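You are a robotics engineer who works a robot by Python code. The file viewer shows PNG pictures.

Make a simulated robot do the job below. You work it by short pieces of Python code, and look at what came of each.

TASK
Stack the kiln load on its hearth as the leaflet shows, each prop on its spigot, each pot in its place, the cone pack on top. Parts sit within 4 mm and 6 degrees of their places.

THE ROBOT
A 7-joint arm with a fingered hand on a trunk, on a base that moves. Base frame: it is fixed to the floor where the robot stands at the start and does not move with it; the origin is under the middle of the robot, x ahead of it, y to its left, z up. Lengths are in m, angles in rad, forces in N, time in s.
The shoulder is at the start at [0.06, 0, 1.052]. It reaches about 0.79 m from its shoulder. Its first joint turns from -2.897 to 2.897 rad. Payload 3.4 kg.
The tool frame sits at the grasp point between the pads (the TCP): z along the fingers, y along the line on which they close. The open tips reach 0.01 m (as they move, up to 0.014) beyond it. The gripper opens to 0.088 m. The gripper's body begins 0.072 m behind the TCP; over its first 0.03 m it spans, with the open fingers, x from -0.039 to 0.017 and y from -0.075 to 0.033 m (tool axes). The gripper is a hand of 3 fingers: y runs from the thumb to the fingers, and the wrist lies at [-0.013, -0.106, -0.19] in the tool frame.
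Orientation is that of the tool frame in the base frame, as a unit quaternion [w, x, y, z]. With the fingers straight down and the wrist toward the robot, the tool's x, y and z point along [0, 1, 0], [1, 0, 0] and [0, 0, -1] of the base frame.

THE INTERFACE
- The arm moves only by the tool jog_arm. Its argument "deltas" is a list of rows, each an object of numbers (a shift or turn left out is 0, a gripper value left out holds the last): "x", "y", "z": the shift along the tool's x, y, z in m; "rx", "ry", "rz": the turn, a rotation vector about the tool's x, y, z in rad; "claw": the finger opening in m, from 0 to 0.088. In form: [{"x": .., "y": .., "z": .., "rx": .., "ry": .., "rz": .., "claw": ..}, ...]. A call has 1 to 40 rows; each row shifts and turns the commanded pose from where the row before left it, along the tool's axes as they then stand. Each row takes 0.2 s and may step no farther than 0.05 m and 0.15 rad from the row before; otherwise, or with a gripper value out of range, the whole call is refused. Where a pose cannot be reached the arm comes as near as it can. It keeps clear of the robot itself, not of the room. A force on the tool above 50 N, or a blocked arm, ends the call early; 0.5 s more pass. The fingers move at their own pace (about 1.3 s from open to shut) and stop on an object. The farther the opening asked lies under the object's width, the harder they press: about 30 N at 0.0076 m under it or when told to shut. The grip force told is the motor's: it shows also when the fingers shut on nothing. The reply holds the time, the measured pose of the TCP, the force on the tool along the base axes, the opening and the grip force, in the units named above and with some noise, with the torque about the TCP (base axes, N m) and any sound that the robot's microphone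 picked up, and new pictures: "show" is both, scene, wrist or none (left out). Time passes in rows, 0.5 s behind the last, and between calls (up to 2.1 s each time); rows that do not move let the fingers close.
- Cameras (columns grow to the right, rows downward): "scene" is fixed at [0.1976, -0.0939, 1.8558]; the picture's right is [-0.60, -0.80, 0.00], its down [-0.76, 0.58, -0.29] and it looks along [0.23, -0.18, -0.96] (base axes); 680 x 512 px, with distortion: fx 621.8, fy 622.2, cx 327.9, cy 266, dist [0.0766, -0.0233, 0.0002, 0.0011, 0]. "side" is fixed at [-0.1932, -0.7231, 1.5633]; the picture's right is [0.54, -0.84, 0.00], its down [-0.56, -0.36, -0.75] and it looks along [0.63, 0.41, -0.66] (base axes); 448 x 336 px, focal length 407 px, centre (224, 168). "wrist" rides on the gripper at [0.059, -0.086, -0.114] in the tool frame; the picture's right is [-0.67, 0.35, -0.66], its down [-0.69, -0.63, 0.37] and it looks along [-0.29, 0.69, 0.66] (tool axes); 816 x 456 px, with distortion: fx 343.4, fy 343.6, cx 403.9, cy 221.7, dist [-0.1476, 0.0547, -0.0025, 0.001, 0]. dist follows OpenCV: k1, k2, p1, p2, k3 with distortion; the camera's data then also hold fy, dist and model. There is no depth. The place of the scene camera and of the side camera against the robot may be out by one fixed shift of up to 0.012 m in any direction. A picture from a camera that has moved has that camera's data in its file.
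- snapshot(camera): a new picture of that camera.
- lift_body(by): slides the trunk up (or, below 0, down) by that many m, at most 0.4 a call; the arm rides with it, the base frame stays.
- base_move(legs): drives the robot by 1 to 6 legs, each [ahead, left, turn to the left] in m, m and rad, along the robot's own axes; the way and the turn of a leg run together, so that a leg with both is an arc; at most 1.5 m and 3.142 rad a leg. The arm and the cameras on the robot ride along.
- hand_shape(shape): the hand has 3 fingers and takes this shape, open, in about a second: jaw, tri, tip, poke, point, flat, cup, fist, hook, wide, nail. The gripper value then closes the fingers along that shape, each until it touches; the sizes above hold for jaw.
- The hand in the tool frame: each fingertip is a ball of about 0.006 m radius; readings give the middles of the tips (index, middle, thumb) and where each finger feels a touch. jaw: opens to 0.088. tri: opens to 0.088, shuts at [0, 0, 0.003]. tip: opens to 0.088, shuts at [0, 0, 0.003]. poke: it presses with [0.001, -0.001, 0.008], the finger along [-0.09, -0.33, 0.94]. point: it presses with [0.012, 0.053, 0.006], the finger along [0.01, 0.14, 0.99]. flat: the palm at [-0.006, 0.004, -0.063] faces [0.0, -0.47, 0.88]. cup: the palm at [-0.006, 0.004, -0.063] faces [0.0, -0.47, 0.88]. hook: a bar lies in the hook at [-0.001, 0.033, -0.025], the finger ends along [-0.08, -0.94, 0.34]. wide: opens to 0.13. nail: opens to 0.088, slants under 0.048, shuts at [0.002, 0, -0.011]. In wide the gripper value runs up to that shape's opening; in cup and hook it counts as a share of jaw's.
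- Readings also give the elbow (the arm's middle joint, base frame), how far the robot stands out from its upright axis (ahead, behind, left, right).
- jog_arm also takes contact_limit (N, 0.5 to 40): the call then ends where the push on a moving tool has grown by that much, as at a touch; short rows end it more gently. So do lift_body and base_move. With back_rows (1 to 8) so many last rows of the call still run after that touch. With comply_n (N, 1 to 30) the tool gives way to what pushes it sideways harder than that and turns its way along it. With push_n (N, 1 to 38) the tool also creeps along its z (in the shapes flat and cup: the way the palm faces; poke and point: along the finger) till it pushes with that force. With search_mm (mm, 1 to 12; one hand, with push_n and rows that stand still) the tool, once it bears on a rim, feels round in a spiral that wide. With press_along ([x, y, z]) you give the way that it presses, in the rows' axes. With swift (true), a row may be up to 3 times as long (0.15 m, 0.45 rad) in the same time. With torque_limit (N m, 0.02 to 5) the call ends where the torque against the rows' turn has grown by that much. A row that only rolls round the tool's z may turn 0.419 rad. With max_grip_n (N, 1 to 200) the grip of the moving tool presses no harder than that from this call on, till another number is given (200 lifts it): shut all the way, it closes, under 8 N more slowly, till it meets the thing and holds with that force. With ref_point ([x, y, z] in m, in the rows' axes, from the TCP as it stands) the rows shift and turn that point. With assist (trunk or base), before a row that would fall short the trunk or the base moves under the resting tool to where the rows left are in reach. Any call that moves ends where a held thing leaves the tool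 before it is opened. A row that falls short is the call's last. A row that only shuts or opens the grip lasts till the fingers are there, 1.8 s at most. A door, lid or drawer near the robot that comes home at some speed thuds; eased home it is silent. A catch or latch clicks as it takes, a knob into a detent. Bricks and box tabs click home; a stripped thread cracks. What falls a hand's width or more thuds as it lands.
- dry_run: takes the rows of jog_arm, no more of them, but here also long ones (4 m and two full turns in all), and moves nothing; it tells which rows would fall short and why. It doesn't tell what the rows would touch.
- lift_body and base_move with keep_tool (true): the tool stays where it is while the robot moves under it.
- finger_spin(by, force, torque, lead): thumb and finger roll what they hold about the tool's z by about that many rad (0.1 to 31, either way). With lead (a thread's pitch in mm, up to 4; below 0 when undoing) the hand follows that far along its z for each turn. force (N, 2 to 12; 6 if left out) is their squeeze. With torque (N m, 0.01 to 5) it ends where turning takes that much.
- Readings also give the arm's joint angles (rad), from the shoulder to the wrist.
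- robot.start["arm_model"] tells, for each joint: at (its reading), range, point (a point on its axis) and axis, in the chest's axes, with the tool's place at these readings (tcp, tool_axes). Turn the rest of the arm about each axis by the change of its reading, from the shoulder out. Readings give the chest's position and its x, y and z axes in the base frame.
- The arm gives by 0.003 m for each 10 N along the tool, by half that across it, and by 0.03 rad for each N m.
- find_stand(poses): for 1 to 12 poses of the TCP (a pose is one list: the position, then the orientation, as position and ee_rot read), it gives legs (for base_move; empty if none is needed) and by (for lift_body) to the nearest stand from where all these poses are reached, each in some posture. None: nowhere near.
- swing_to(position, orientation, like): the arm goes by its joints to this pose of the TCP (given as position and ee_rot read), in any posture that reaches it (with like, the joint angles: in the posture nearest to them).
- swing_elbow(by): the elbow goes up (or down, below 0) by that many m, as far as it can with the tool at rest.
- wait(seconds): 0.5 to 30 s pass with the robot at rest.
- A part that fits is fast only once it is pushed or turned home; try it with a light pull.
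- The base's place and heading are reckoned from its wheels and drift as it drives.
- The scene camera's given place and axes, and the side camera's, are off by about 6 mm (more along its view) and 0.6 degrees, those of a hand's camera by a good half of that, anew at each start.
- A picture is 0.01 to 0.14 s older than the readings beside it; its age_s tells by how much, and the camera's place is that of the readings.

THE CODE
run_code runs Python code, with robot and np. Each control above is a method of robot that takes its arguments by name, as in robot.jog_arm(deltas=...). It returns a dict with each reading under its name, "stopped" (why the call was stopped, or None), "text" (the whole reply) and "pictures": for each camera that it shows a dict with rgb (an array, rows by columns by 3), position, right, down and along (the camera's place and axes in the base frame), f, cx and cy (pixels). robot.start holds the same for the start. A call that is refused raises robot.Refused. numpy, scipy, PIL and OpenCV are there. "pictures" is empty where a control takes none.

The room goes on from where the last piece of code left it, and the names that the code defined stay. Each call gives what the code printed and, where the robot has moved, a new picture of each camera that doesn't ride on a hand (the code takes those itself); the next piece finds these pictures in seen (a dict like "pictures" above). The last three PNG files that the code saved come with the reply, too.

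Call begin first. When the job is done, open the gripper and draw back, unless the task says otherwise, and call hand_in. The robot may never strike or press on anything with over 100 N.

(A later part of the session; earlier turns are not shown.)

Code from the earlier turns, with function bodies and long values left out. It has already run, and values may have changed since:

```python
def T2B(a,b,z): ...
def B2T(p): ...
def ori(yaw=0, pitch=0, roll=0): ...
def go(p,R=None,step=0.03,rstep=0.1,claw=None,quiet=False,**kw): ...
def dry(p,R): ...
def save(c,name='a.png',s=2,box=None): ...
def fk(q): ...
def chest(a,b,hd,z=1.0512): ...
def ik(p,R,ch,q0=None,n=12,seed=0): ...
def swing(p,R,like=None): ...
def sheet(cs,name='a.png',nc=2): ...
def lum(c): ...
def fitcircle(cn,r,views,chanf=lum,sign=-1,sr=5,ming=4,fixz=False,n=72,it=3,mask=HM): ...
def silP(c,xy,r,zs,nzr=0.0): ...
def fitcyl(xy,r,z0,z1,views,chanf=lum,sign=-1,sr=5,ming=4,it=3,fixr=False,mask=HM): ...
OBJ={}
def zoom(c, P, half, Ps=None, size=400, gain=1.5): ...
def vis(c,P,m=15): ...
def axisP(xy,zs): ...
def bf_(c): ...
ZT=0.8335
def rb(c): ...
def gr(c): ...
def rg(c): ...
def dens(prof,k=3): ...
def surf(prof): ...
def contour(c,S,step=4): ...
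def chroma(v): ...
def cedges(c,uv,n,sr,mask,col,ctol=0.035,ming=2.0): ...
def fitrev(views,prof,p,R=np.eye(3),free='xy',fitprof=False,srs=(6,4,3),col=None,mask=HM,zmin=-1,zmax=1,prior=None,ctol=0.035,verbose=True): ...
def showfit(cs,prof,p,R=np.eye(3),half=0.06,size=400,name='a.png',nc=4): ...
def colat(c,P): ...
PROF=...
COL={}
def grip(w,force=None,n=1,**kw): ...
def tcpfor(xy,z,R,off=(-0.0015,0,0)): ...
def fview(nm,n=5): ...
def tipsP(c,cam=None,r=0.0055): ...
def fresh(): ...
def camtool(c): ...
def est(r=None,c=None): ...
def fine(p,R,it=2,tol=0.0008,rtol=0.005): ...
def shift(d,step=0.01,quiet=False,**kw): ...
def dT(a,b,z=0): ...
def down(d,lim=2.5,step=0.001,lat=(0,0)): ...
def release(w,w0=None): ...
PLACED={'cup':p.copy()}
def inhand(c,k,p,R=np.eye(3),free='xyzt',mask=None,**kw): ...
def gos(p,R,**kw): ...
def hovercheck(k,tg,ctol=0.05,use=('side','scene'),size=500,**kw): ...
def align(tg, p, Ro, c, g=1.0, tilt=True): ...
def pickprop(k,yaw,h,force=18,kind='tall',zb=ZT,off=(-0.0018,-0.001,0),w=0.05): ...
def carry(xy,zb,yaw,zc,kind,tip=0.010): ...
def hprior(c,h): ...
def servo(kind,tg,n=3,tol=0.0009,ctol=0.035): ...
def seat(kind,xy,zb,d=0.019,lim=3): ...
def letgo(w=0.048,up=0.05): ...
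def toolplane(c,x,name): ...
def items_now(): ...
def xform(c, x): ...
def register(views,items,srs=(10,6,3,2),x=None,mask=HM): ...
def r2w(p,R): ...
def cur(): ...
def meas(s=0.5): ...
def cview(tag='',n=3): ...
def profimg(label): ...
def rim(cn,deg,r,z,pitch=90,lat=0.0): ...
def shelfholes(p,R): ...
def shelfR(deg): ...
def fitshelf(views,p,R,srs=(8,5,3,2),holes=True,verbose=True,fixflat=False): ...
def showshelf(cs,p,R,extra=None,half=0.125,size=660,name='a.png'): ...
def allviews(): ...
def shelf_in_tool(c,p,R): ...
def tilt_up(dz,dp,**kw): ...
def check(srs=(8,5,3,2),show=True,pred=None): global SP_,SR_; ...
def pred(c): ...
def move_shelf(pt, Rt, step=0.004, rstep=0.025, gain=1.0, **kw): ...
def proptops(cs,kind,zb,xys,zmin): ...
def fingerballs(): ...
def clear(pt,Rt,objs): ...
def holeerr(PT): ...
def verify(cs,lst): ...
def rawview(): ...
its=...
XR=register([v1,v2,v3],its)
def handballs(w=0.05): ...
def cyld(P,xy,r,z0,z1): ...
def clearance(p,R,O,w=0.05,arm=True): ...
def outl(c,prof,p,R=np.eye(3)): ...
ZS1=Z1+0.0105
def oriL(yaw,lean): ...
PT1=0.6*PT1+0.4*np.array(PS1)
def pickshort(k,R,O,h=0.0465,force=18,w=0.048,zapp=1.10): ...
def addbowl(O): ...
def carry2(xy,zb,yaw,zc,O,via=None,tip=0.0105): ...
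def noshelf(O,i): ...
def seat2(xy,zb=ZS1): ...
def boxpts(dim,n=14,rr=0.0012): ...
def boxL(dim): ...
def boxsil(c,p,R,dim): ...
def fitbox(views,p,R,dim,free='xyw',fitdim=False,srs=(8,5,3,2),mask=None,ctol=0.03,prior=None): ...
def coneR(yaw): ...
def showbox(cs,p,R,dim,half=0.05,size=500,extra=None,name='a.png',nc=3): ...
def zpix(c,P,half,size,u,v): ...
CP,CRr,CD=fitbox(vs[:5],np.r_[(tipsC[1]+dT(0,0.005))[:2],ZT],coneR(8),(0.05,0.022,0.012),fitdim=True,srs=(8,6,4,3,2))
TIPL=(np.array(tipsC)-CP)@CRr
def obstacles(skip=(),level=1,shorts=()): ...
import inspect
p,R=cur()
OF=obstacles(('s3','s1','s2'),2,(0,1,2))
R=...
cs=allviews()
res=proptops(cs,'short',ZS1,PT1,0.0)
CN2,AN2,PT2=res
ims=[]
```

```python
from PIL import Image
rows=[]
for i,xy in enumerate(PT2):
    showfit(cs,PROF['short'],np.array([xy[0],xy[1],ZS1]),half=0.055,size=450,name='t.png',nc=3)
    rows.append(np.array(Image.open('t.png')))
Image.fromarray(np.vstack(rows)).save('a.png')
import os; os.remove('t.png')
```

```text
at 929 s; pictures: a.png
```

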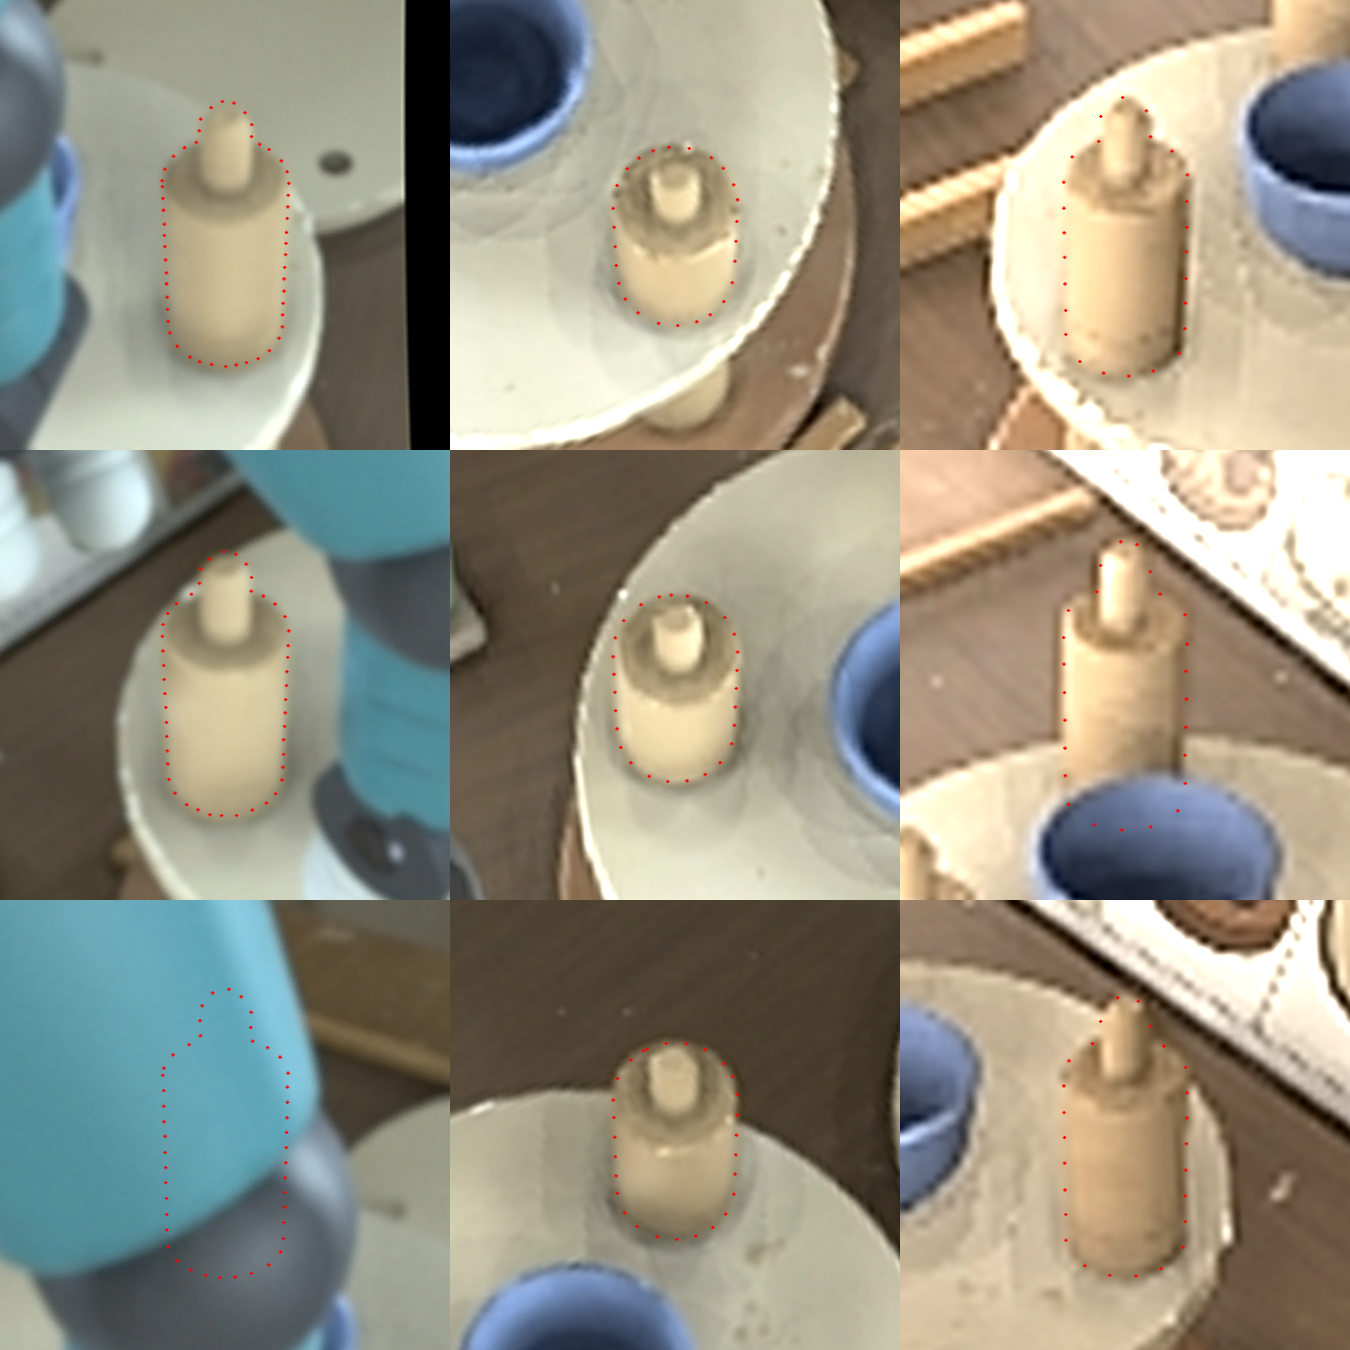

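```python
print(B2T(np.r_[OBJ['L'],0]),B2T(np.r_[OBJ['R'],0]))
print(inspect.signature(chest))
gos(T2B(0.0,0.17,1.17),ori(0,0))
r=robot.base_move(legs=[[-0.16,0,0]])
print(r['text'])
```

```text
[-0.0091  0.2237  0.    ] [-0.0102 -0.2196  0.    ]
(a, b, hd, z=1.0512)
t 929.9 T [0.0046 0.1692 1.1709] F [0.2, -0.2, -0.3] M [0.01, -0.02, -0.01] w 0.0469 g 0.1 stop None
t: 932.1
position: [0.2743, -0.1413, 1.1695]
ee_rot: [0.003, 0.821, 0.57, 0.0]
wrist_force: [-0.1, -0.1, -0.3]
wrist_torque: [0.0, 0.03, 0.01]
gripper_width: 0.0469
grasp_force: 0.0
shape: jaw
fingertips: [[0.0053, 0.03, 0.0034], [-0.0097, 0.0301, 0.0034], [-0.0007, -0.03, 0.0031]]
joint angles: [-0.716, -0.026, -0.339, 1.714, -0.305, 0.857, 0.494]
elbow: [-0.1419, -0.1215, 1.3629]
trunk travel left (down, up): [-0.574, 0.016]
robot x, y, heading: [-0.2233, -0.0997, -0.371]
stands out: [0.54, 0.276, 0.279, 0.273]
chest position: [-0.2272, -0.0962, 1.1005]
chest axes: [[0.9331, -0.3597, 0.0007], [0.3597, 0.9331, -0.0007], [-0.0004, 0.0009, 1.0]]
at 932 s; pictures: scene, side
```

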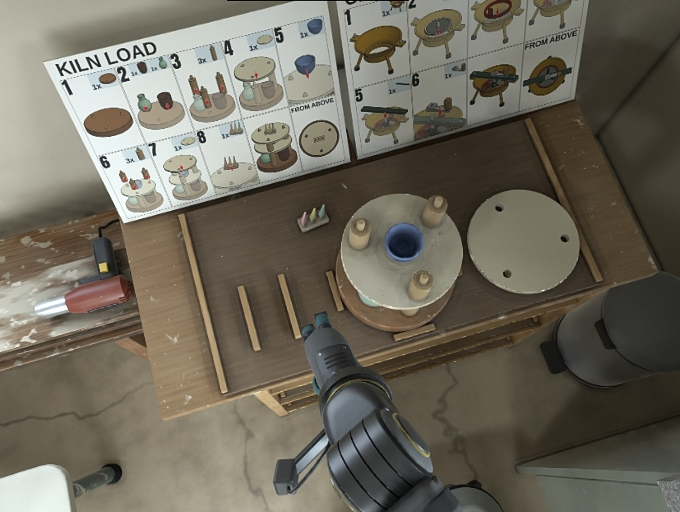

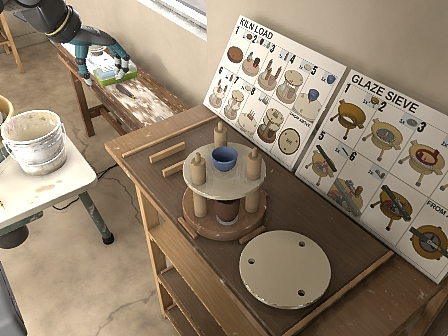

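```python
its=[('short',np.r_[PT2[0],ZS1]),('short',np.r_[PT2[1],ZS1]),('short',np.r_[PT2[2],ZS1]),('shelf',np.array([0.2777,-0.5609,0.8537])),('shelf',np.array([0.3682,-0.3585,0.9552])),('bowl',PLACED['bowl'])]
print('old',XR)
v1=rawview()
gos(T2B(-0.17,0.10,1.12),ori(0,0))
v2=rawview()
gos(T2B(-0.17,-0.03,1.13),ori(0,0))
v3=rawview()
XRn=register([v1,v2,v3],its); print(XRn)
for v in (v1,v2,v3): print(register([v],its))
```

```text
old [-0.0019 -0.0005 -0.0004 -0.0032]
t 933.8 T [-0.1692  0.1006  1.1209] F [0.1, -0.1, 0.3] M [-0.01, -0.01, -0.01] w 0.0469 g 0.0 stop None
t 936.3 T [-0.1707 -0.0311  1.1314] F [-0.1, 0.1, -0.1] M [0.0, 0.02, 0.03] w 0.0469 g 0.1 stop None
reg T mm [-1.8 -1.   0.3] deg 0.14 n 961 med 0.52
[-0.002  -0.0003  0.0003  0.0024]
reg T mm [-2.5 -2.6  0.6] deg 0.15 n 202 med 0.23
[-0.0033 -0.0015  0.0006  0.0027]
reg T mm [-1.1 -1.1 -1. ] deg -0.03 n 250 med 0.32
[-0.0014 -0.0007 -0.001  -0.0004]
reg T mm [-1.6 -0.9  0.2] deg 0.08 n 525 med 0.4
[-0.0018 -0.0003  0.0002  0.0013]
at 937 s; pictures: scene, side
```

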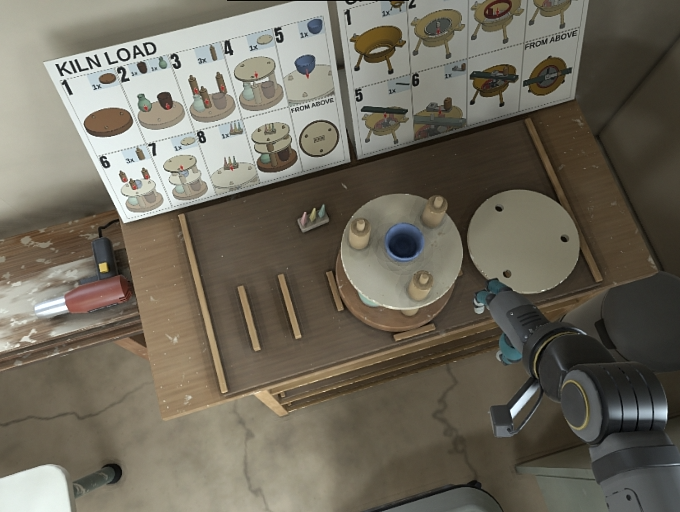

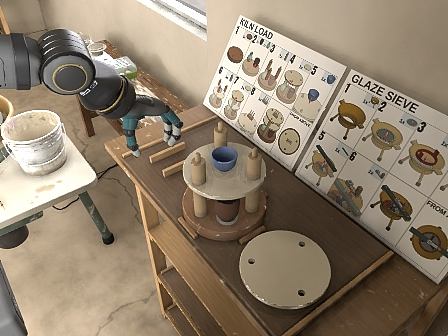

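```python
XR=XRn
cR=np.r_[OBJ['R'],0.8537]; cR2=cR+dT(-0.033,0,0); cS=np.r_[CN2,1.019]
print(rim(cR,0,0.118,0.8645,60))
b=B2T(np.array([-0.2272,-0.0962,1.1005])); print(b)
ch=chest(-0.641,0.037,0,1.10); print(ch)
p,R=rim(cR,0,0.0666,0.8645,60)
s=ik(p,R,ch); print(s)
print(robot.start['arm_model'])
```

```text
(array([ 0.1672, -0.5194,  0.8645]), array([[-0.3518, -0.468 ,  0.8107],
       [-0.9361,  0.1759, -0.3047],
       [ 0.    , -0.866 , -0.5   ]]))
[-0.6463  0.0378  1.1005]
(array([-0.2225, -0.0988,  1.1   ]), array([[ 0.9361,  0.3518,  0.    ],
       [-0.3518,  0.9361,  0.    ],
       [ 0.    ,  0.    ,  1.    ]]))
[(np.float64(1.0557789210012405), array([ 0.256 ,  0.8948, -0.4088,  1.5099,  0.9575,  0.6122,  1.9172]), array([-0.3683, -0.0333,  1.2385])), (np.float64(1.0557496189152167), array([ 0.1283,  0.9506, -0.5924,  1.5099,  1.1441,  0.6982,  1.8365]), array([-0.3563, -0.0119,  1.2284])), (np.float64(1.0259019152426754), array([ 0.0071,  1.0336, -0.7792,  1.5094, -1.8199, -0.8038, -1.3589]), array([-0.3443,  0.0105,  1.2125])), (np.float64(1.0189089928620352), array([ 0.0227,  1.0207, -0.7541,  1.5094, -1.8434, -0.7886, -1.3531]), array([-0.3459,  0.0075,  1.215 ])), (np.float64(0.9481102353965205), array([ 0.0706,  0.9856, -0.6793,  1.5093, -1.9142, -0.745 , -1.3332]), array([-0.3507, -0.0016,  1.2218])), (np.float64(0.8797132334828601), array([-0.1237,  1.1798, -1.0101,  1.5095, -1.6035, -0.9619, -1.3879]), array([-0.331 ,  0.0381,  1.1826])), (np.float64(0.8185221482983991), array([ 1.228 ,  1.1709,  0.9983,  1.5096,  2.0438, -0.6749,  0.05  ]), array([-0.4702, -0.1867,  1.1844])), (np.float64(0.7840957780715114), array([ 0.1836,  0.9231, -0.5117,  1.5093, -2.0782, -0.6585, -1.2724]), array([-0.3615, -0.0214,  1.2334])), (np.float64(0.689473588853359),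 array([0.6351, 0.8501, 0.1077, 1.5097, 0.3045, 0.4621, 2.3125]), array([-0.4026, -0.0902,  1.2464])), (np.float64(1.0613523393487867e-09), array([ 1.3346,  1.3844,  1.247 ,  1.5092, -1.4131,  0.8666, -3.002 ]), array([-0.4885, -0.2068,  1.1377])), (np.float64(4.440892098500626e-16), array([ 1.3346,  1.3844,  1.247 ,  1.5092, -1.4131,  0.8666, -3.002 ]), array([-0.4885, -0.2068,  1.1377])), (np.float64(4.440892098500626e-16), array([ 1.3346,  1.3844,  1.247 ,  1.5092, -1.4131,  0.8666, -3.002 ]), array([-0.4885, -0.2068,  1.1377]))]
{'at': [-0.11275, -0.16057, 0.05829, 2.02039, -0.15708, 0.64909, 0.26738], 'range': [[-2.86234, 2.86234], [-1.46608, 2.05949], [-2.56563, 2.56563], [0.03491, 2.56563], [-2.86234, 2.86234], [-2.00713, 2.00713], [-3.00197, 3.00197]], 'point': [[0.0605, -0.0005, -0.1532], [0.0606, -0.0006, 0.0003], [0.0482, -0.0021, 0.0774], [0.0527, 0.0003, 0.2628], [0.1562, 0.0181, 0.2672], [0.3558, 0.0519, 0.2069], [0.3979, 0.052, 0.1509]], 'axis': [[-0.0005, 0.0006, -1.0], [-0.1125, 0.9937, 0.0007], [-0.1583, -0.0186, 0.9872], [-0.1694, 0.9855, -0.0086], [0.9448, 0.1599, -0.2858], [-0.2112, 0.9645, -0.1584], [0.6014, 0.0005, -0.7989]], 'slides': [False, False, False, False, False, False, False], 'tcp': [0.4616, 0.0647, 0.017], 'tool_axes': [[-0.0001, 1.0, 0.0005], [1.0, 0.0001, -0.0005], [-0.0005, 0.0005, -1.0]]}
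at 937 s; pictures: none, as the robot has not moved
```

```python
from scipy.spatial.transform import Rotation as Rot, Slerp
from scipy.optimize import least_squares
AM=robot.start['arm_model']; RG=np.array(AM['range'])
print(fk(np.array(AM['at'])))
def keyposes(deg_place):
    K=[]
    K.append(('A',)+tuple(rim(cR,0,0.118,0.8645,60)))
    K.append(('B',)+tuple(rim(cR,0,0.0666,0.8645,60)))
    K.append(('C0',)+tuple(rim(cR2,0,0.112,0.860,72)))
    K.append(('C',)+tuple(rim(cR2,0,0.0655,0.860,72)))
    K.append(('D',)+tuple(rim(cR2,0,0.0655,0.885,101)))
    K.append(('E',)+tuple(rim(cR2,0,0.0655,1.10,106)))
    K.append(('F',)+tuple(rim(cS,deg_place,0.0655,1.10,106)))
    K.append(('G',)+tuple(rim(cS,deg_place,0.0655,1.02,106)))
    K.append(('H',)+tuple(rim(cS,deg_place,0.145,1.02,106)))
    return K
for dp in (-45,75):
  print('deg',dp)
  for nm,p,R in keyposes(dp):
    s=ik(p,R,ch,n=16)
    fam={}
    for m,q,e in s:
        key=(q[5]>0)
        if key not in fam: fam[key]=(m,q,e)
    print(nm,[(round(m,2),np.round(q,2).tolist()) for k,(m,q,e) in sorted(fam.items())])
```

```text
(array([0.4616, 0.0647, 0.017 ]), array([[-0.0001,  1.    , -0.0005],
       [ 1.    ,  0.0001,  0.0005],
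       [ 0.0005, -0.0005, -1.    ]]), array([[ 0.0605, -0.0005, -0.1532],
       [ 0.0606, -0.0006,  0.0003],
       [ 0.0482, -0.0021,  0.0774],
       [ 0.0527,  0.0003,  0.2628],
       [ 0.1562,  0.0181,  0.2672],
       [ 0.3558,  0.0519,  0.2069],
       [ 0.3979,  0.052 ,  0.1509]]))
deg -45
A [(np.float64(0.82), [0.22, 0.79, -0.49, 1.74, -2.01, -0.59, -1.47]), (np.float64(0.82), [0.72, 0.73, 0.12, 1.74, 0.44, 0.38, 2.11])]
B [(np.float64(1.03), [0.01, 1.03, -0.78, 1.51, -1.82, -0.8, -1.36]), (np.float64(1.06), [0.26, 0.89, -0.41, 1.51, 0.96, 0.61, 1.92])]
C0 [(np.float64(0.61), [1.07, 0.74, 0.39, 1.96, -1.85, -0.19, -2.08]), (np.float64(0.61), [1.0, 0.73, 0.31, 1.96, 1.38, 0.23, 1.01])]
C [(np.float64(0.78), [0.62, 0.78, -0.03, 1.79, -1.73, -0.37, -1.94]), (np.float64(0.78), [0.91, 0.81, 0.32, 1.79, 1.03, 0.2, 1.42])]
D [(np.float64(0.64), [-0.11, 1.31, -0.92, 1.91, -0.49, -1.37, -2.24]), (np.float64(0.66), [1.22, 1.0, 0.51, 1.9, 2.15, 0.61, -0.01])]
E [(np.float64(0.53), [1.6, 0.46, 0.95, 2.04, -1.37, -0.45, -2.45]), (np.float64(0.53), [1.89, 0.97, 1.44, 2.04, -2.05, 0.01, -2.15])]
F [(np.float64(0.88), [0.61, 0.56, 0.1, 1.63, -1.78, -1.12, -2.1]), (np.float64(0.93), [1.31, 0.9, 1.11, 1.63, 0.6, 0.72, 1.37])]
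G [(np.float64(0.77), [0.96, 0.82, 0.55, 1.64, -1.99, -0.88, -2.23]), (np.float64(0.92), [1.28, 1.1, 1.04, 1.64, 0.56, 0.63, 1.22])]
H [(np.float64(0.72), [1.21, 0.81, 0.63, 1.71, -2.15, -0.97, -2.24]), (np.float64(0.85), [1.56, 1.2, 1.18, 1.71, 0.25, 0.72, 1.36])]
deg 75
A [(np.float64(0.82), [0.22, 0.79, -0.49, 1.74, -2.01, -0.59, -1.47]), (np.float64(0.82), [0.72, 0.73, 0.12, 1.74, 0.44, 0.38, 2.11])]
B [(np.float64(1.03), [0.01, 1.03, -0.78, 1.51, -1.82, -0.8, -1.36]), (np.float64(1.06), [0.26, 0.89, -0.41, 1.51, 0.96, 0.61, 1.92])]
C0 [(np.float64(0.61), [1.07, 0.74, 0.39, 1.96, -1.85, -0.19, -2.08]), (np.float64(0.61), [1.0, 0.73, 0.31, 1.96, 1.38, 0.23, 1.01])]
C [(np.float64(0.78), [0.62, 0.78, -0.03, 1.79, -1.73, -0.37, -1.94]), (np.float64(0.78), [0.91, 0.81, 0.32, 1.79, 1.03, 0.2, 1.42])]
D [(np.float64(0.64), [-0.11, 1.31, -0.92, 1.91, -0.49, -1.37, -2.24]), (np.float64(0.66), [1.22, 1.0, 0.51, 1.9, 2.15, 0.61, -0.01])]
E [(np.float64(0.53), [1.6, 0.46, 0.95, 2.04, -1.37, -0.45, -2.45]), (np.float64(0.53), [1.89, 0.97, 1.44, 2.04, -2.05, 0.01, -2.15])]
F []
G [(np.float64(0.27), [-0.43, 1.46, -0.06, 0.3, 2.02, -1.64, 1.8]), (np.float64(0.27), [-0.52, 1.49, -0.65, 0.3, -0.54, 1.58, -1.39])]
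H []
at 937 s; pictures: none, as the robot has not moved
```

```python
pS=T2B(-0.17,-0.22,1.13); RS=ori(0,70,180)
for m,q,e in ik(pS,RS,ch,n=24): print(round(m,2),np.round(q,2),np.round(e,3))
print(meas(0.5).get('joint angles') if isinstance(meas(0.5),dict) else meas(0.5))
```

```text
0.77 [-0.52  0.56 -1.59  1.8  -2.   -1.22 -1.35] [-0.444  0.075  1.321]
0.77 [1.36 0.1  0.66 1.8  0.41 0.85 2.22] [-0.548 -0.012  1.356]
0.77 [ 0.69  0.08 -0.05  1.8   0.5   0.88  2.15] [-0.538 -0.001  1.357]
0.77 [ 0.29  0.09 -0.47  1.8   0.55  0.89  2.12] [-0.532  0.006  1.357]
0.77 [ 0.21  0.1  -0.55  1.8   0.57  0.9   2.11] [-0.531  0.007  1.357]
0.77 [-0.15  0.14 -0.96  1.8   0.65  0.93  2.06] [-0.521  0.017  1.355]
0.77 [-0.28  0.17 -1.11  1.8   0.7   0.95  2.03] [-0.514  0.023  1.354]
0.75 [-0.52  0.61 -1.63  1.8  -1.95 -1.26 -1.37] [-0.434  0.08   1.314]
0.72 [ 1.89  1.04  1.85  1.8   2.14 -1.11  0.01] [-0.619 -0.183  1.24 ]
0.66 [ 1.91  0.99  1.82  1.8   2.2  -1.07 -0.01] [-0.62  -0.176  1.25 ]
0.54 [-0.44  0.26 -1.32  1.8  -2.32 -1.   -1.19] [-0.498  0.038  1.35 ]
0.51 [-1.2  -0.86 -1.38  1.8   2.35 -0.99 -0.1 ] [-0.62  -0.156  1.275]
0.5 [-0.4   0.23 -1.26  1.8  -2.36 -0.98 -1.16] [-0.503  0.033  1.351]
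0.47 [-0.37  0.21 -1.22  1.8  -2.39 -0.97 -1.15] [-0.507  0.03   1.352]
0.35 [-0.07  0.13 -0.87  1.8  -2.52 -0.92 -1.07] [-0.524  0.014  1.356]
0.26 [ 0.41  0.09 -0.34  1.8  -2.6  -0.89 -1.01] [-0.534  0.003  1.357]
0.02 [-1.42 -0.16 -2.08  1.8  -2.85 -0.83 -0.85] [-0.559 -0.025  1.355]
0.0 [ 1.76  1.37  2.03  1.8  -1.33  1.39 -3.  ] [-0.597 -0.217  1.167]
0.0 [ 1.76  1.37  2.03  1.8  -1.33  1.39 -3.  ] [-0.597 -0.217  1.167]
0.0 [ 1.76  1.37  2.03  1.8  -1.33  1.39 -3.  ] [-0.597 -0.217  1.167]
0.0 [-1.38 -1.37 -1.11  1.8  -1.33  1.38 -3.  ] [-0.598 -0.217  1.168]
0.0 [ 1.76  1.37  2.03  1.8  -1.33  1.39 -3.  ] [-0.597 -0.217  1.167]
(array([ 0.1918, -0.3291,  1.1318]), array([[ 0.3478,  0.9376, -0.0004],
       [ 0.9376, -0.3478, -0.0004],
       [-0.0005, -0.0003, -1.    ]]))
at 938 s; pictures: scene, side
```

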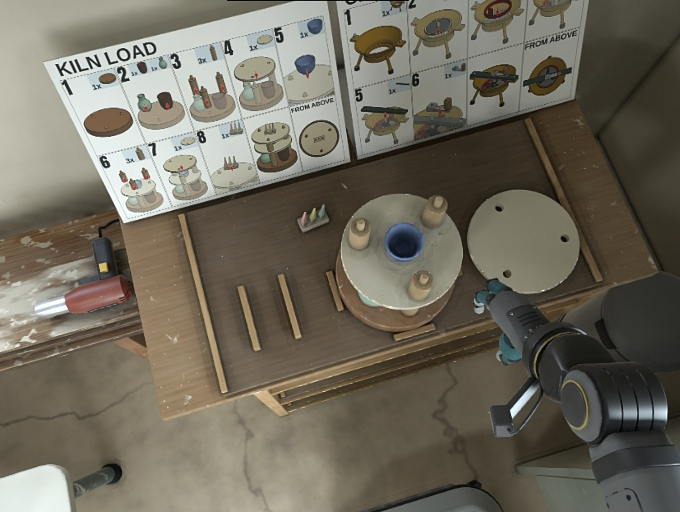

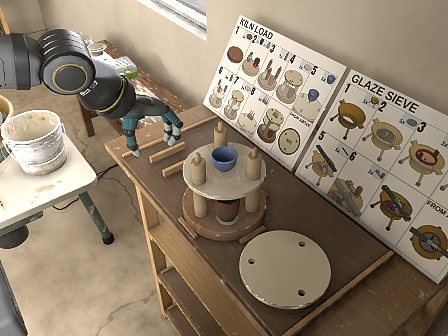

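```python
gos(T2B(-0.20,-0.10,1.20),ori(0,0))
r=robot.wait(seconds=0.5); print(r['text'])
q0=np.array(r['joint angles']) if 'joint angles' in r else np.array(r['joint_angles'])
chp=np.array(r['chest position']) if 'chest position' in r else np.array(r['chest_position'])
chA=np.array(r['chest axes']) if 'chest axes' in r else np.array(r['chest_axes'])
pS=T2B(-0.19,-0.22,1.15); RS=ori(0,70,180)
sol=[(m,q,e) for m,q,e in ik(pS,RS,(chp,chA.T),q0=np.array([-0.45,0.4,-1.35,1.8,-2.0,-1.1,-1.3]),n=24) if q[5]<0 and q[4]<0]
for m,q,e in sol[:5]: print(round(m,2),np.round(q,2),np.round(e,3))
q1=sol[0][1]
for s in np.linspace(0,1,9):
    t,Rt,pts=fk(q0+(q1-q0)*s)
    print(round(s,2),np.round(B2T(chp+chA.T@t),3),'elbow',np.round(B2T(chp+chA.T@pts[3]),3),'wrist',np.round(B2T(chp+chA.T@pts[5]),3))
```

```text
t 939.8 T [-0.1969 -0.098   1.2   ] F [-0.7, -0.6, -0.1] M [0.0, -0.01, 0.01] w 0.0469 g 0.0 stop None
t: 940.8
position: [0.1459, -0.3816, 1.1998]
ee_rot: [0.001, 0.821, 0.57, -0.001]
wrist_force: [-0.3, 0.3, 0.1]
mean force: [0.04, 0.12, -0.43]
wrist_torque: [-0.01, -0.01, 0.04]
gripper_width: 0.0469
grasp_force: 0.1
shape: jaw
fingertips: [[0.0053, 0.03, 0.0034], [-0.0097, 0.0301, 0.0034], [-0.0007, -0.03, 0.0031]]
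joint angles: [-0.555, -0.178, -0.908, 1.696, 0.117, 0.956, -0.438]
elbow: [-0.1859, -0.1493, 1.361]
trunk travel left (down, up): [-0.574, 0.016]
robot x, y, heading: [-0.2231, -0.0998, -0.371]
stands out: [0.506, 0.276, 0.279, 0.273]
chest position: [-0.2271, -0.0967, 1.1]
chest axes: [[0.9331, -0.3597, 0.0005], [0.3597, 0.9331, -0.0003], [-0.0004, 0.0005, 1.0]]
0.74 [-0.59  0.53 -1.69  1.79 -2.04 -1.26 -1.34] [-0.459  0.078  1.327]
0.74 [-0.59  0.53 -1.69  1.79 -2.04 -1.26 -1.34] [-0.459  0.078  1.327]
0.41 [-0.57  0.16 -1.43  1.79 -2.45 -1.01 -1.12] [-0.528  0.032  1.357]
0.34 [-0.49  0.11 -1.31  1.79 -2.52 -0.98 -1.07] [-0.538  0.024  1.358]
0.33 [-0.47  0.1  -1.28  1.79 -2.53 -0.98 -1.06] [-0.54   0.022  1.359]
0.0 [-0.197 -0.099  1.2  ] elbow [-0.593 -0.     1.36 ] wrist [-0.303 -0.112  1.39 ]
0.12 [-0.181 -0.201  1.196] elbow [-0.574  0.009  1.361] wrist [-0.294 -0.128  1.368]
0.25 [-0.174 -0.279  1.222] elbow [-0.556  0.018  1.361] wrist [-0.29  -0.145  1.348]
0.38 [-0.161 -0.32   1.26 ] elbow [-0.538  0.028  1.359] wrist [-0.29  -0.16   1.332]
0.5 [-0.141 -0.326  1.288] elbow [-0.521  0.038  1.355] wrist [-0.294 -0.174  1.32 ]
0.62 [-0.121 -0.306  1.288] elbow [-0.505  0.048  1.35 ] wrist [-0.301 -0.187  1.312]
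0.75 [-0.114 -0.275  1.256] elbow [-0.489  0.058  1.344] wrist [-0.31  -0.197  1.309]
0.88 [-0.136 -0.245  1.203] elbow [-0.473  0.068  1.336] wrist [-0.321 -0.204  1.31 ]
1.0 [-0.19 -0.22  1.15] elbow [-0.459  0.078  1.327] wrist [-0.332 -0.207  1.314]
at 941 s; pictures: scene, side
```

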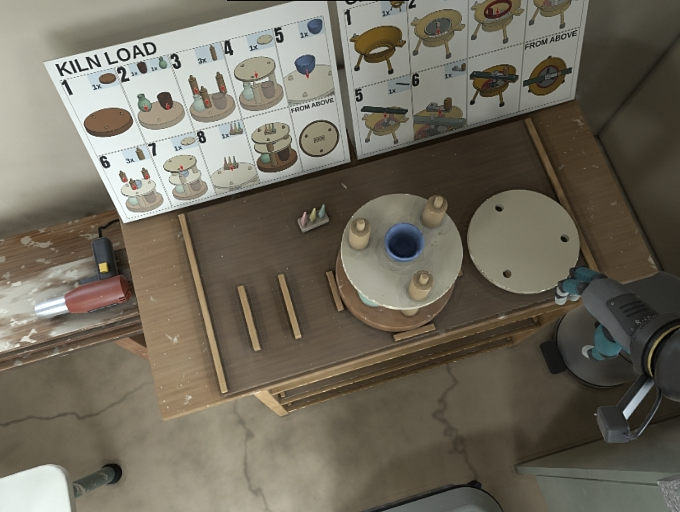

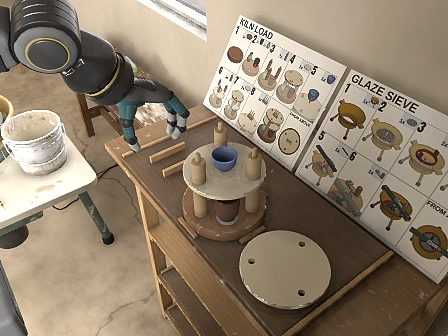

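```python
r=swing(pS,RS,list(map(float,q1)))
r=robot.wait(seconds=0.5); print(r['text'])
```

```text
t 944.0 T [-0.1902 -0.2202  1.1497] F [1.3, 1.1, 0.0] M [-0.02, 0.01, 0.02] w 0.0469 g 0.2 stop None
[-0.585, 0.508, -1.674, 1.798, -2.061, -1.244, -1.335]
t: 944.5
position: [0.1091, -0.4983, 1.1495]
ee_rot: [0.328, -0.465, 0.673, -0.473]
wrist_force: [0.7, 0.1, -1.0]
mean force: [-0.09, -0.17, 0.12]
wrist_torque: [-0.01, 0.02, -0.02]
gripper_width: 0.0469
grasp_force: 0.1
shape: jaw
fingertips: [[0.0053, 0.03, 0.0034], [-0.0097, 0.0301, 0.0034], [-0.0007, -0.03, 0.0031]]
joint angles: [-0.585, 0.508, -1.674, 1.798, -2.061, -1.243, -1.333]
elbow: [-0.0382, -0.1244, 1.3332]
trunk travel left (down, up): [-0.574, 0.016]
robot x, y, heading: [-0.2231, -0.0998, -0.371]
stands out: [0.479, 0.276, 0.279, 0.332]
chest position: [-0.2269, -0.0967, 1.1006]
chest axes: [[0.933, -0.3597, 0.0004], [0.3597, 0.933, -0.0003], [-0.0002, 0.0004, 1.0]]
at 945 s; pictures: scene, side
```

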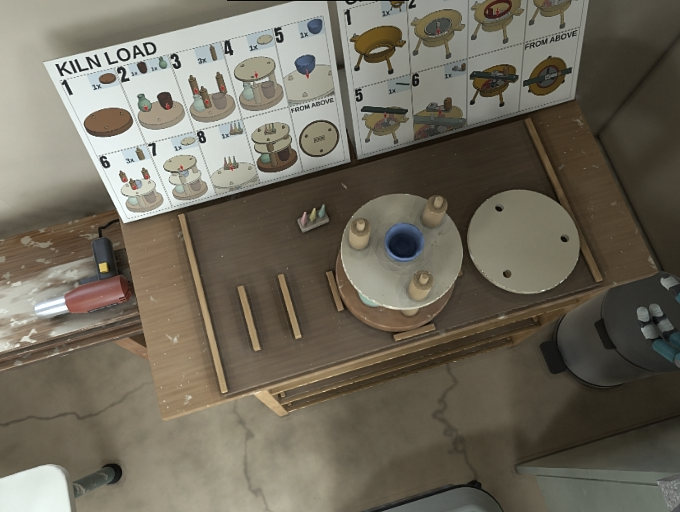

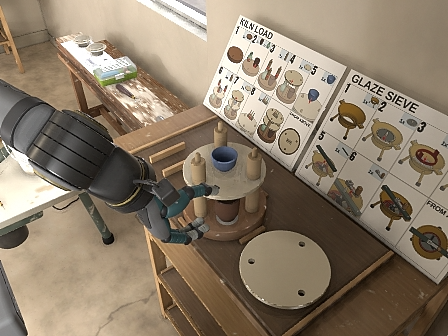

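```python
p,R=rim(cR,0,0.15,0.93,60)
gos(p,R,claw=0.028)
r=robot.wait(seconds=0.5); print(r['joint angles'] if 'joint angles' in r else r['joint_angles'], r['text'].split('trunk')[1][:50])
cs=allviews()
f=fitshelf(cs,np.r_[OBJ['R'],0.8537],shelfR(45))
print(type(f),len(f))
SP_,SR_=f[0],f[1]
showshelf(cs,SP_,SR_)
```

```text
t 947.2 T [-0.1601 -0.2199  0.9283] F [0.1, 0.0, -0.2] M [0.03, 0.03, -0.02] w 0.0283 g 0.1 stop None
[-0.227, 0.867, -1.108, 1.868, -1.749, -0.967, -1.55]  travel left (down, up): [-0.574, 0.016]
robot x, 
shelf T [-0.0106 -0.2185  0.8563] normal [ 0.01  -0.002  1.   ] hole deg 44.6 n [193, 24, 24, 24, 205, 24, 24, 24, 9] med 0.32
<class 'tuple'> 2
at 949 s; pictures: scene, side, a.png
```

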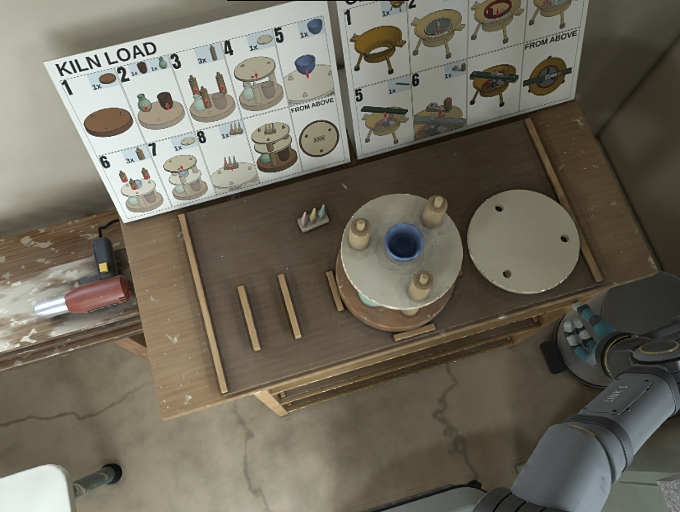

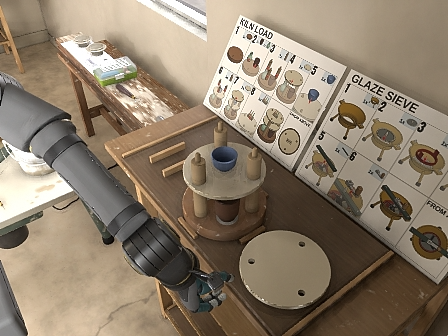

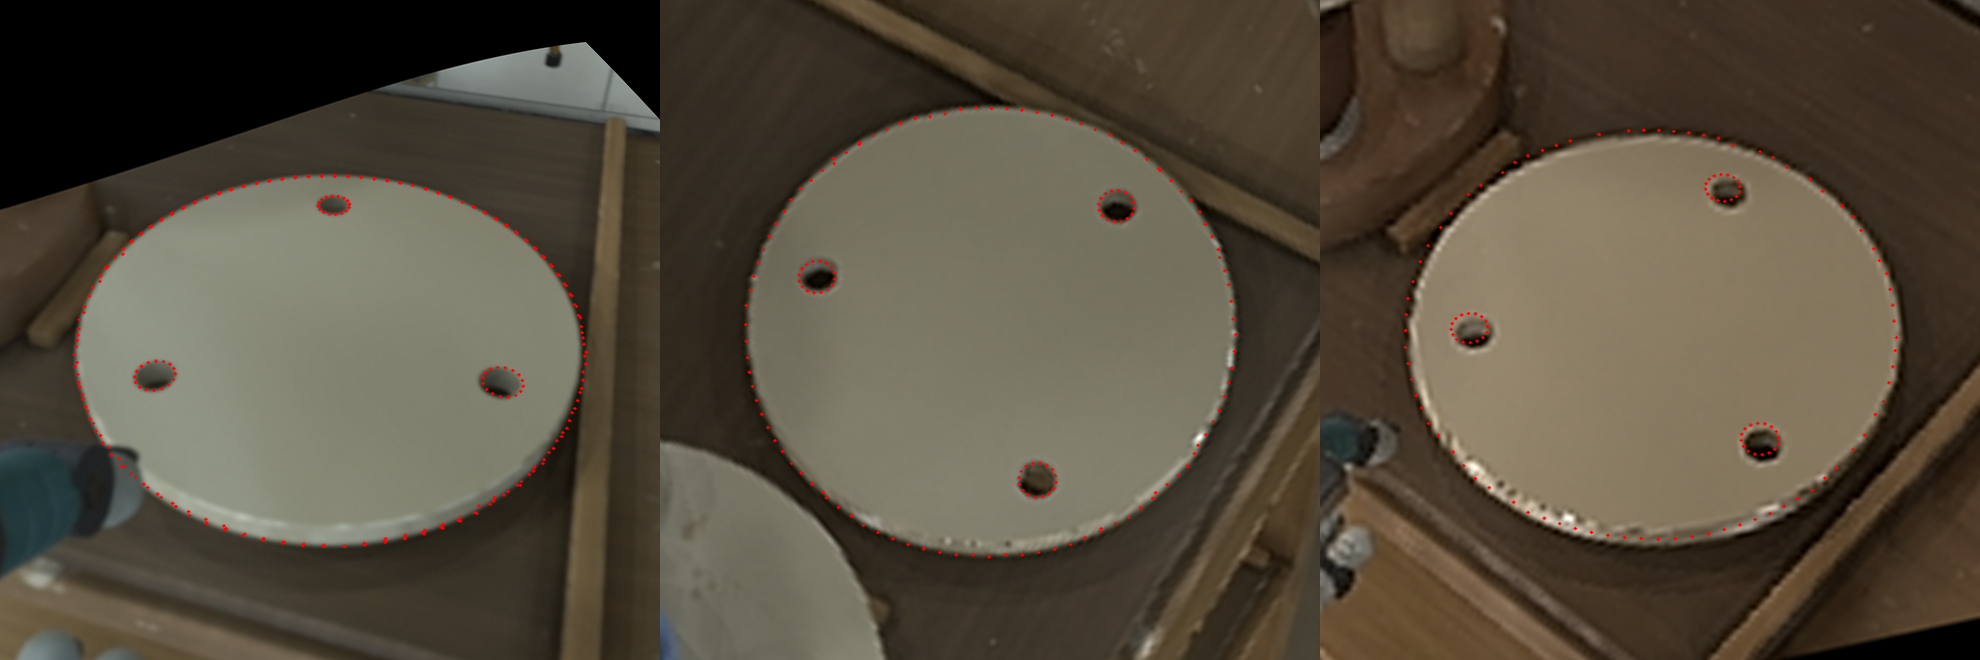

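```python
f=fitshelf(cs[1:],np.r_[OBJ['R'],0.8537],shelfR(45))
f=fitshelf(cs[1:],np.r_[OBJ['R'],0.8537],shelfR(45),fixflat=True)
V=[rawview()]
for rr,z in ((0.135,0.885),(0.125,0.868)):
    p,R=rim(cR,0,rr,z,60)
    gos(p,R)
    V.append(rawview())
print(XR)
print(register(V,its))
for v in V: register([v],its)
for v in V: fitshelf([xform(v,XR)],np.r_[OBJ['R'],0.8537],shelfR(45))
save(V[-1],'a.png')
```

```text
shelf T [-0.01   -0.2203  0.8535] normal [-0.002  0.002  1.   ] hole deg 45.0 n [204, 24, 24, 24, 9] med 0.17
shelf T [-0.01   -0.2201  0.8537] normal [0. 0. 1.] hole deg 45.0 n [205, 24, 24, 23, 6] med 0.16
t 950.2 T [-0.1451 -0.2193  0.8846] F [0.4, 0.1, -0.5] M [0.03, -0.03, 0.04] w 0.0283 g 0.0 stop None
t 951.9 T [-0.133  -0.2173  0.8673] F [-0.5, 0.9, 0.4] M [0.02, -0.02, 0.02] w 0.0283 g 0.0 stop None
[-0.002  -0.0003  0.0003  0.0024]
reg T mm [-4.6 -1.6 -0.5] deg 1.19 n 629 med 0.8
[-0.0049  0.0001 -0.0005  0.0207]
reg T mm [-3.4 -3.  -0.7] deg 0.35 n 260 med 0.28
reg T mm [-3.6 -2.1 -0.3] deg 0.86 n 241 med 0.35
reg T mm [-2.6 -0.7  1. ] deg 0.33 n 244 med 0.44
shelf T [-0.0089 -0.2175  0.8544] normal [-0.001 -0.001  1.   ] hole deg 44.8 n [193, 24, 24, 24] med 0.19
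shelf T [-0.0107 -0.2183  0.8541] normal [-0.002 -0.002  1.   ] hole deg 44.9 n [175, 24, 23, 24] med 0.23
shelf T [-0.0098 -0.2197  0.853 ] normal [-0.002 -0.004  1.   ] hole deg 44.7 n [175, 24, 24] med 0.35
at 953 s; pictures: scene, side, a.png
```

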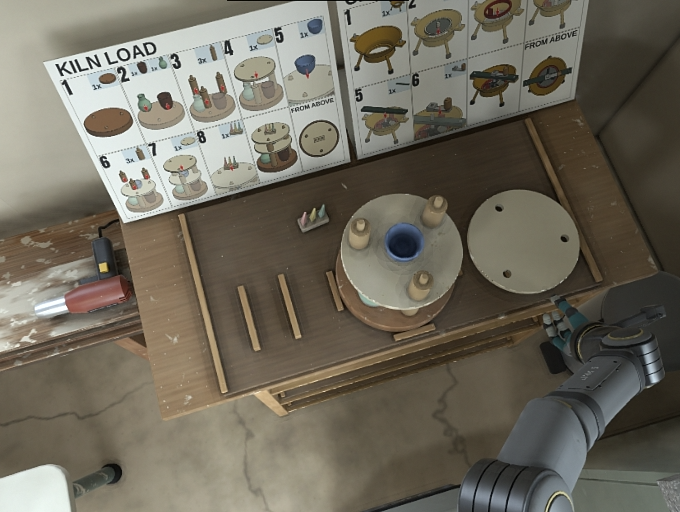

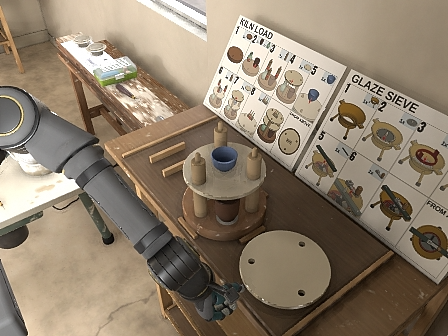

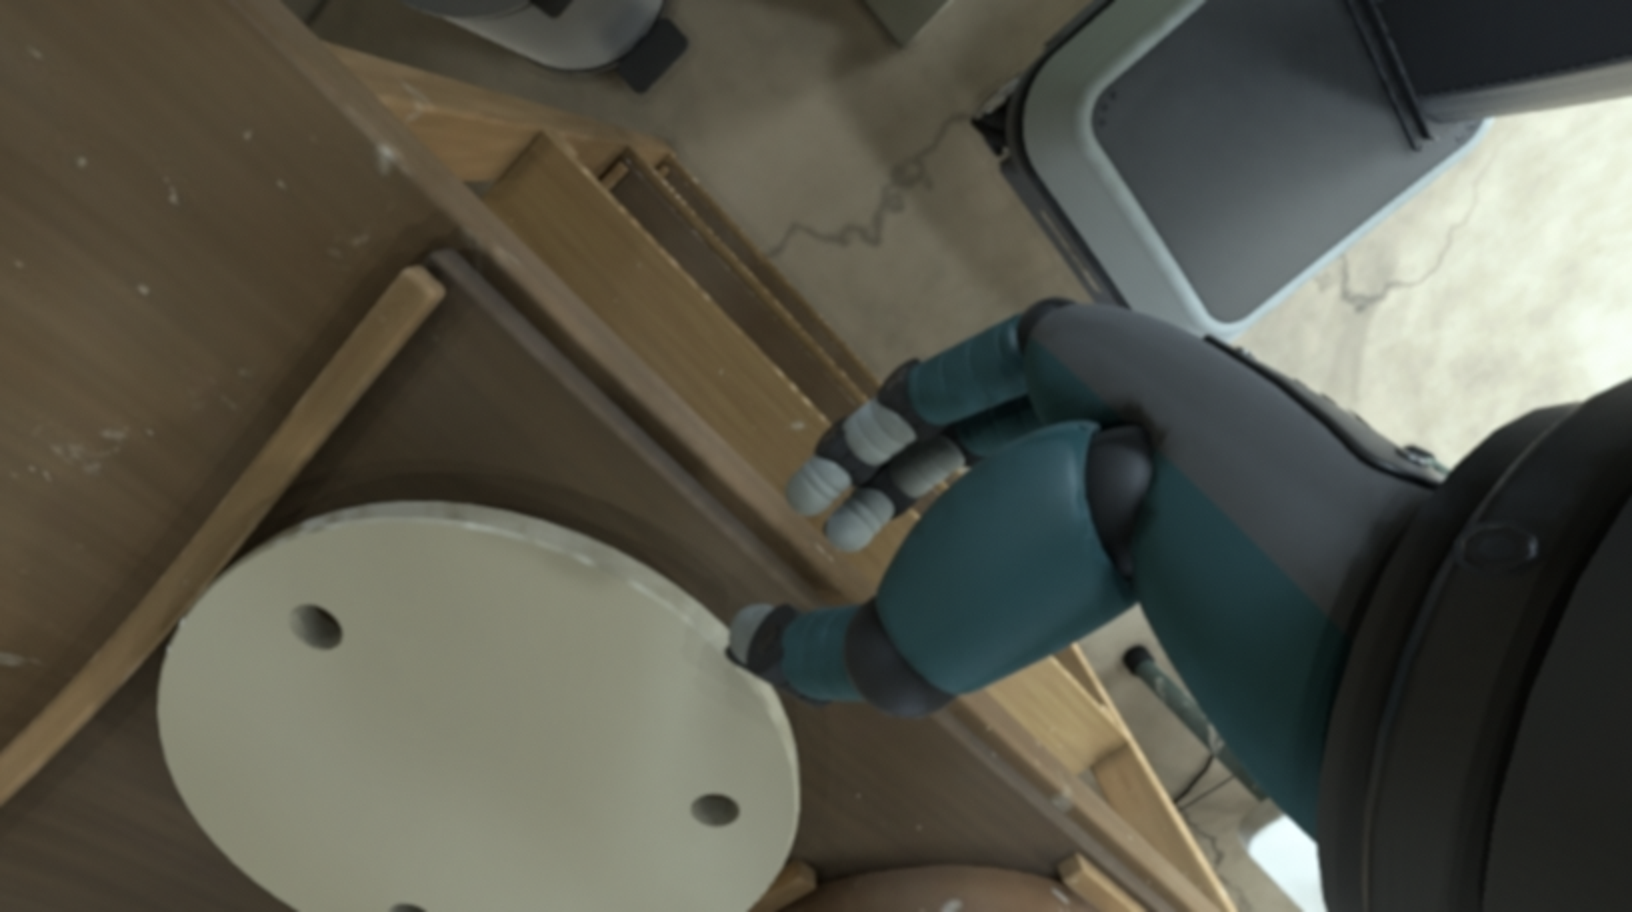

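```python
p,R=rim(cR,0,0.118,0.8645,60,0.001)
gos(p,R); fine(p,R)
p2,R2=rim(cR,0,0.0666,0.8645,60,0.001)
r=go(p2,R2,step=0.004,contact_limit=2.5)
print(r['text'])
cs=allviews()
sheet(cs,'a.png',nc=2) if False else save(cs[0],'a.png')
```

```text
t 953.6 T [-0.1272 -0.2185  0.8637] F [0.8, 0.3, 0.0] M [-0.01, -0.01, -0.02] w 0.0283 g 0.0 stop None
fine 2 err mm [ 0.4 -0.3 -0.4] mrad [-4.5 -0.  -4.9] F [0.01 0.1  0.01]
t 960.2 T [-0.074  -0.2185  0.8649] F [0.2, -0.2, -1.0] M [0.01, -0.05, 0.0] w 0.0285 g 0.0 stop None
t: 960.2
position: [0.2183, -0.5375, 0.8649]
ee_rot: [0.283, -0.493, 0.712, -0.411]
wrist_force: [0.2, -0.2, -1.0]
wrist_torque: [0.01, -0.05, 0.0]
gripper_width: 0.0285
grasp_force: 0.0
shape: jaw
fingertips: [[0.0046, 0.021, 0.0025], [-0.0097, 0.02, 0.0027], [-0.0002, -0.0194, 0.002]]
touch: [[0.0065, 0.0232, -0.0148], -, -]
joint angles: [-0.098, 1.15, -0.949, 1.484, -1.665, -0.916, -1.361]
elbow: [0.0599, -0.2077, 1.1875]
joints allow a turn about the tool's z of: [6.283, -1.571]
trunk travel left (down, up): [-0.574, 0.016]
robot x, y, heading: [-0.2231, -0.0998, -0.371]
stands out: [0.594, 0.276, 0.279, 0.328]
chest position: [-0.2248, -0.098, 1.1008]
chest axes: [[0.933, -0.3598, 0.0], [0.3598, 0.933, -0.0002], [0.0001, 0.0002, 1.0]]
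at 961 s; pictures: scene, side, a.png
```

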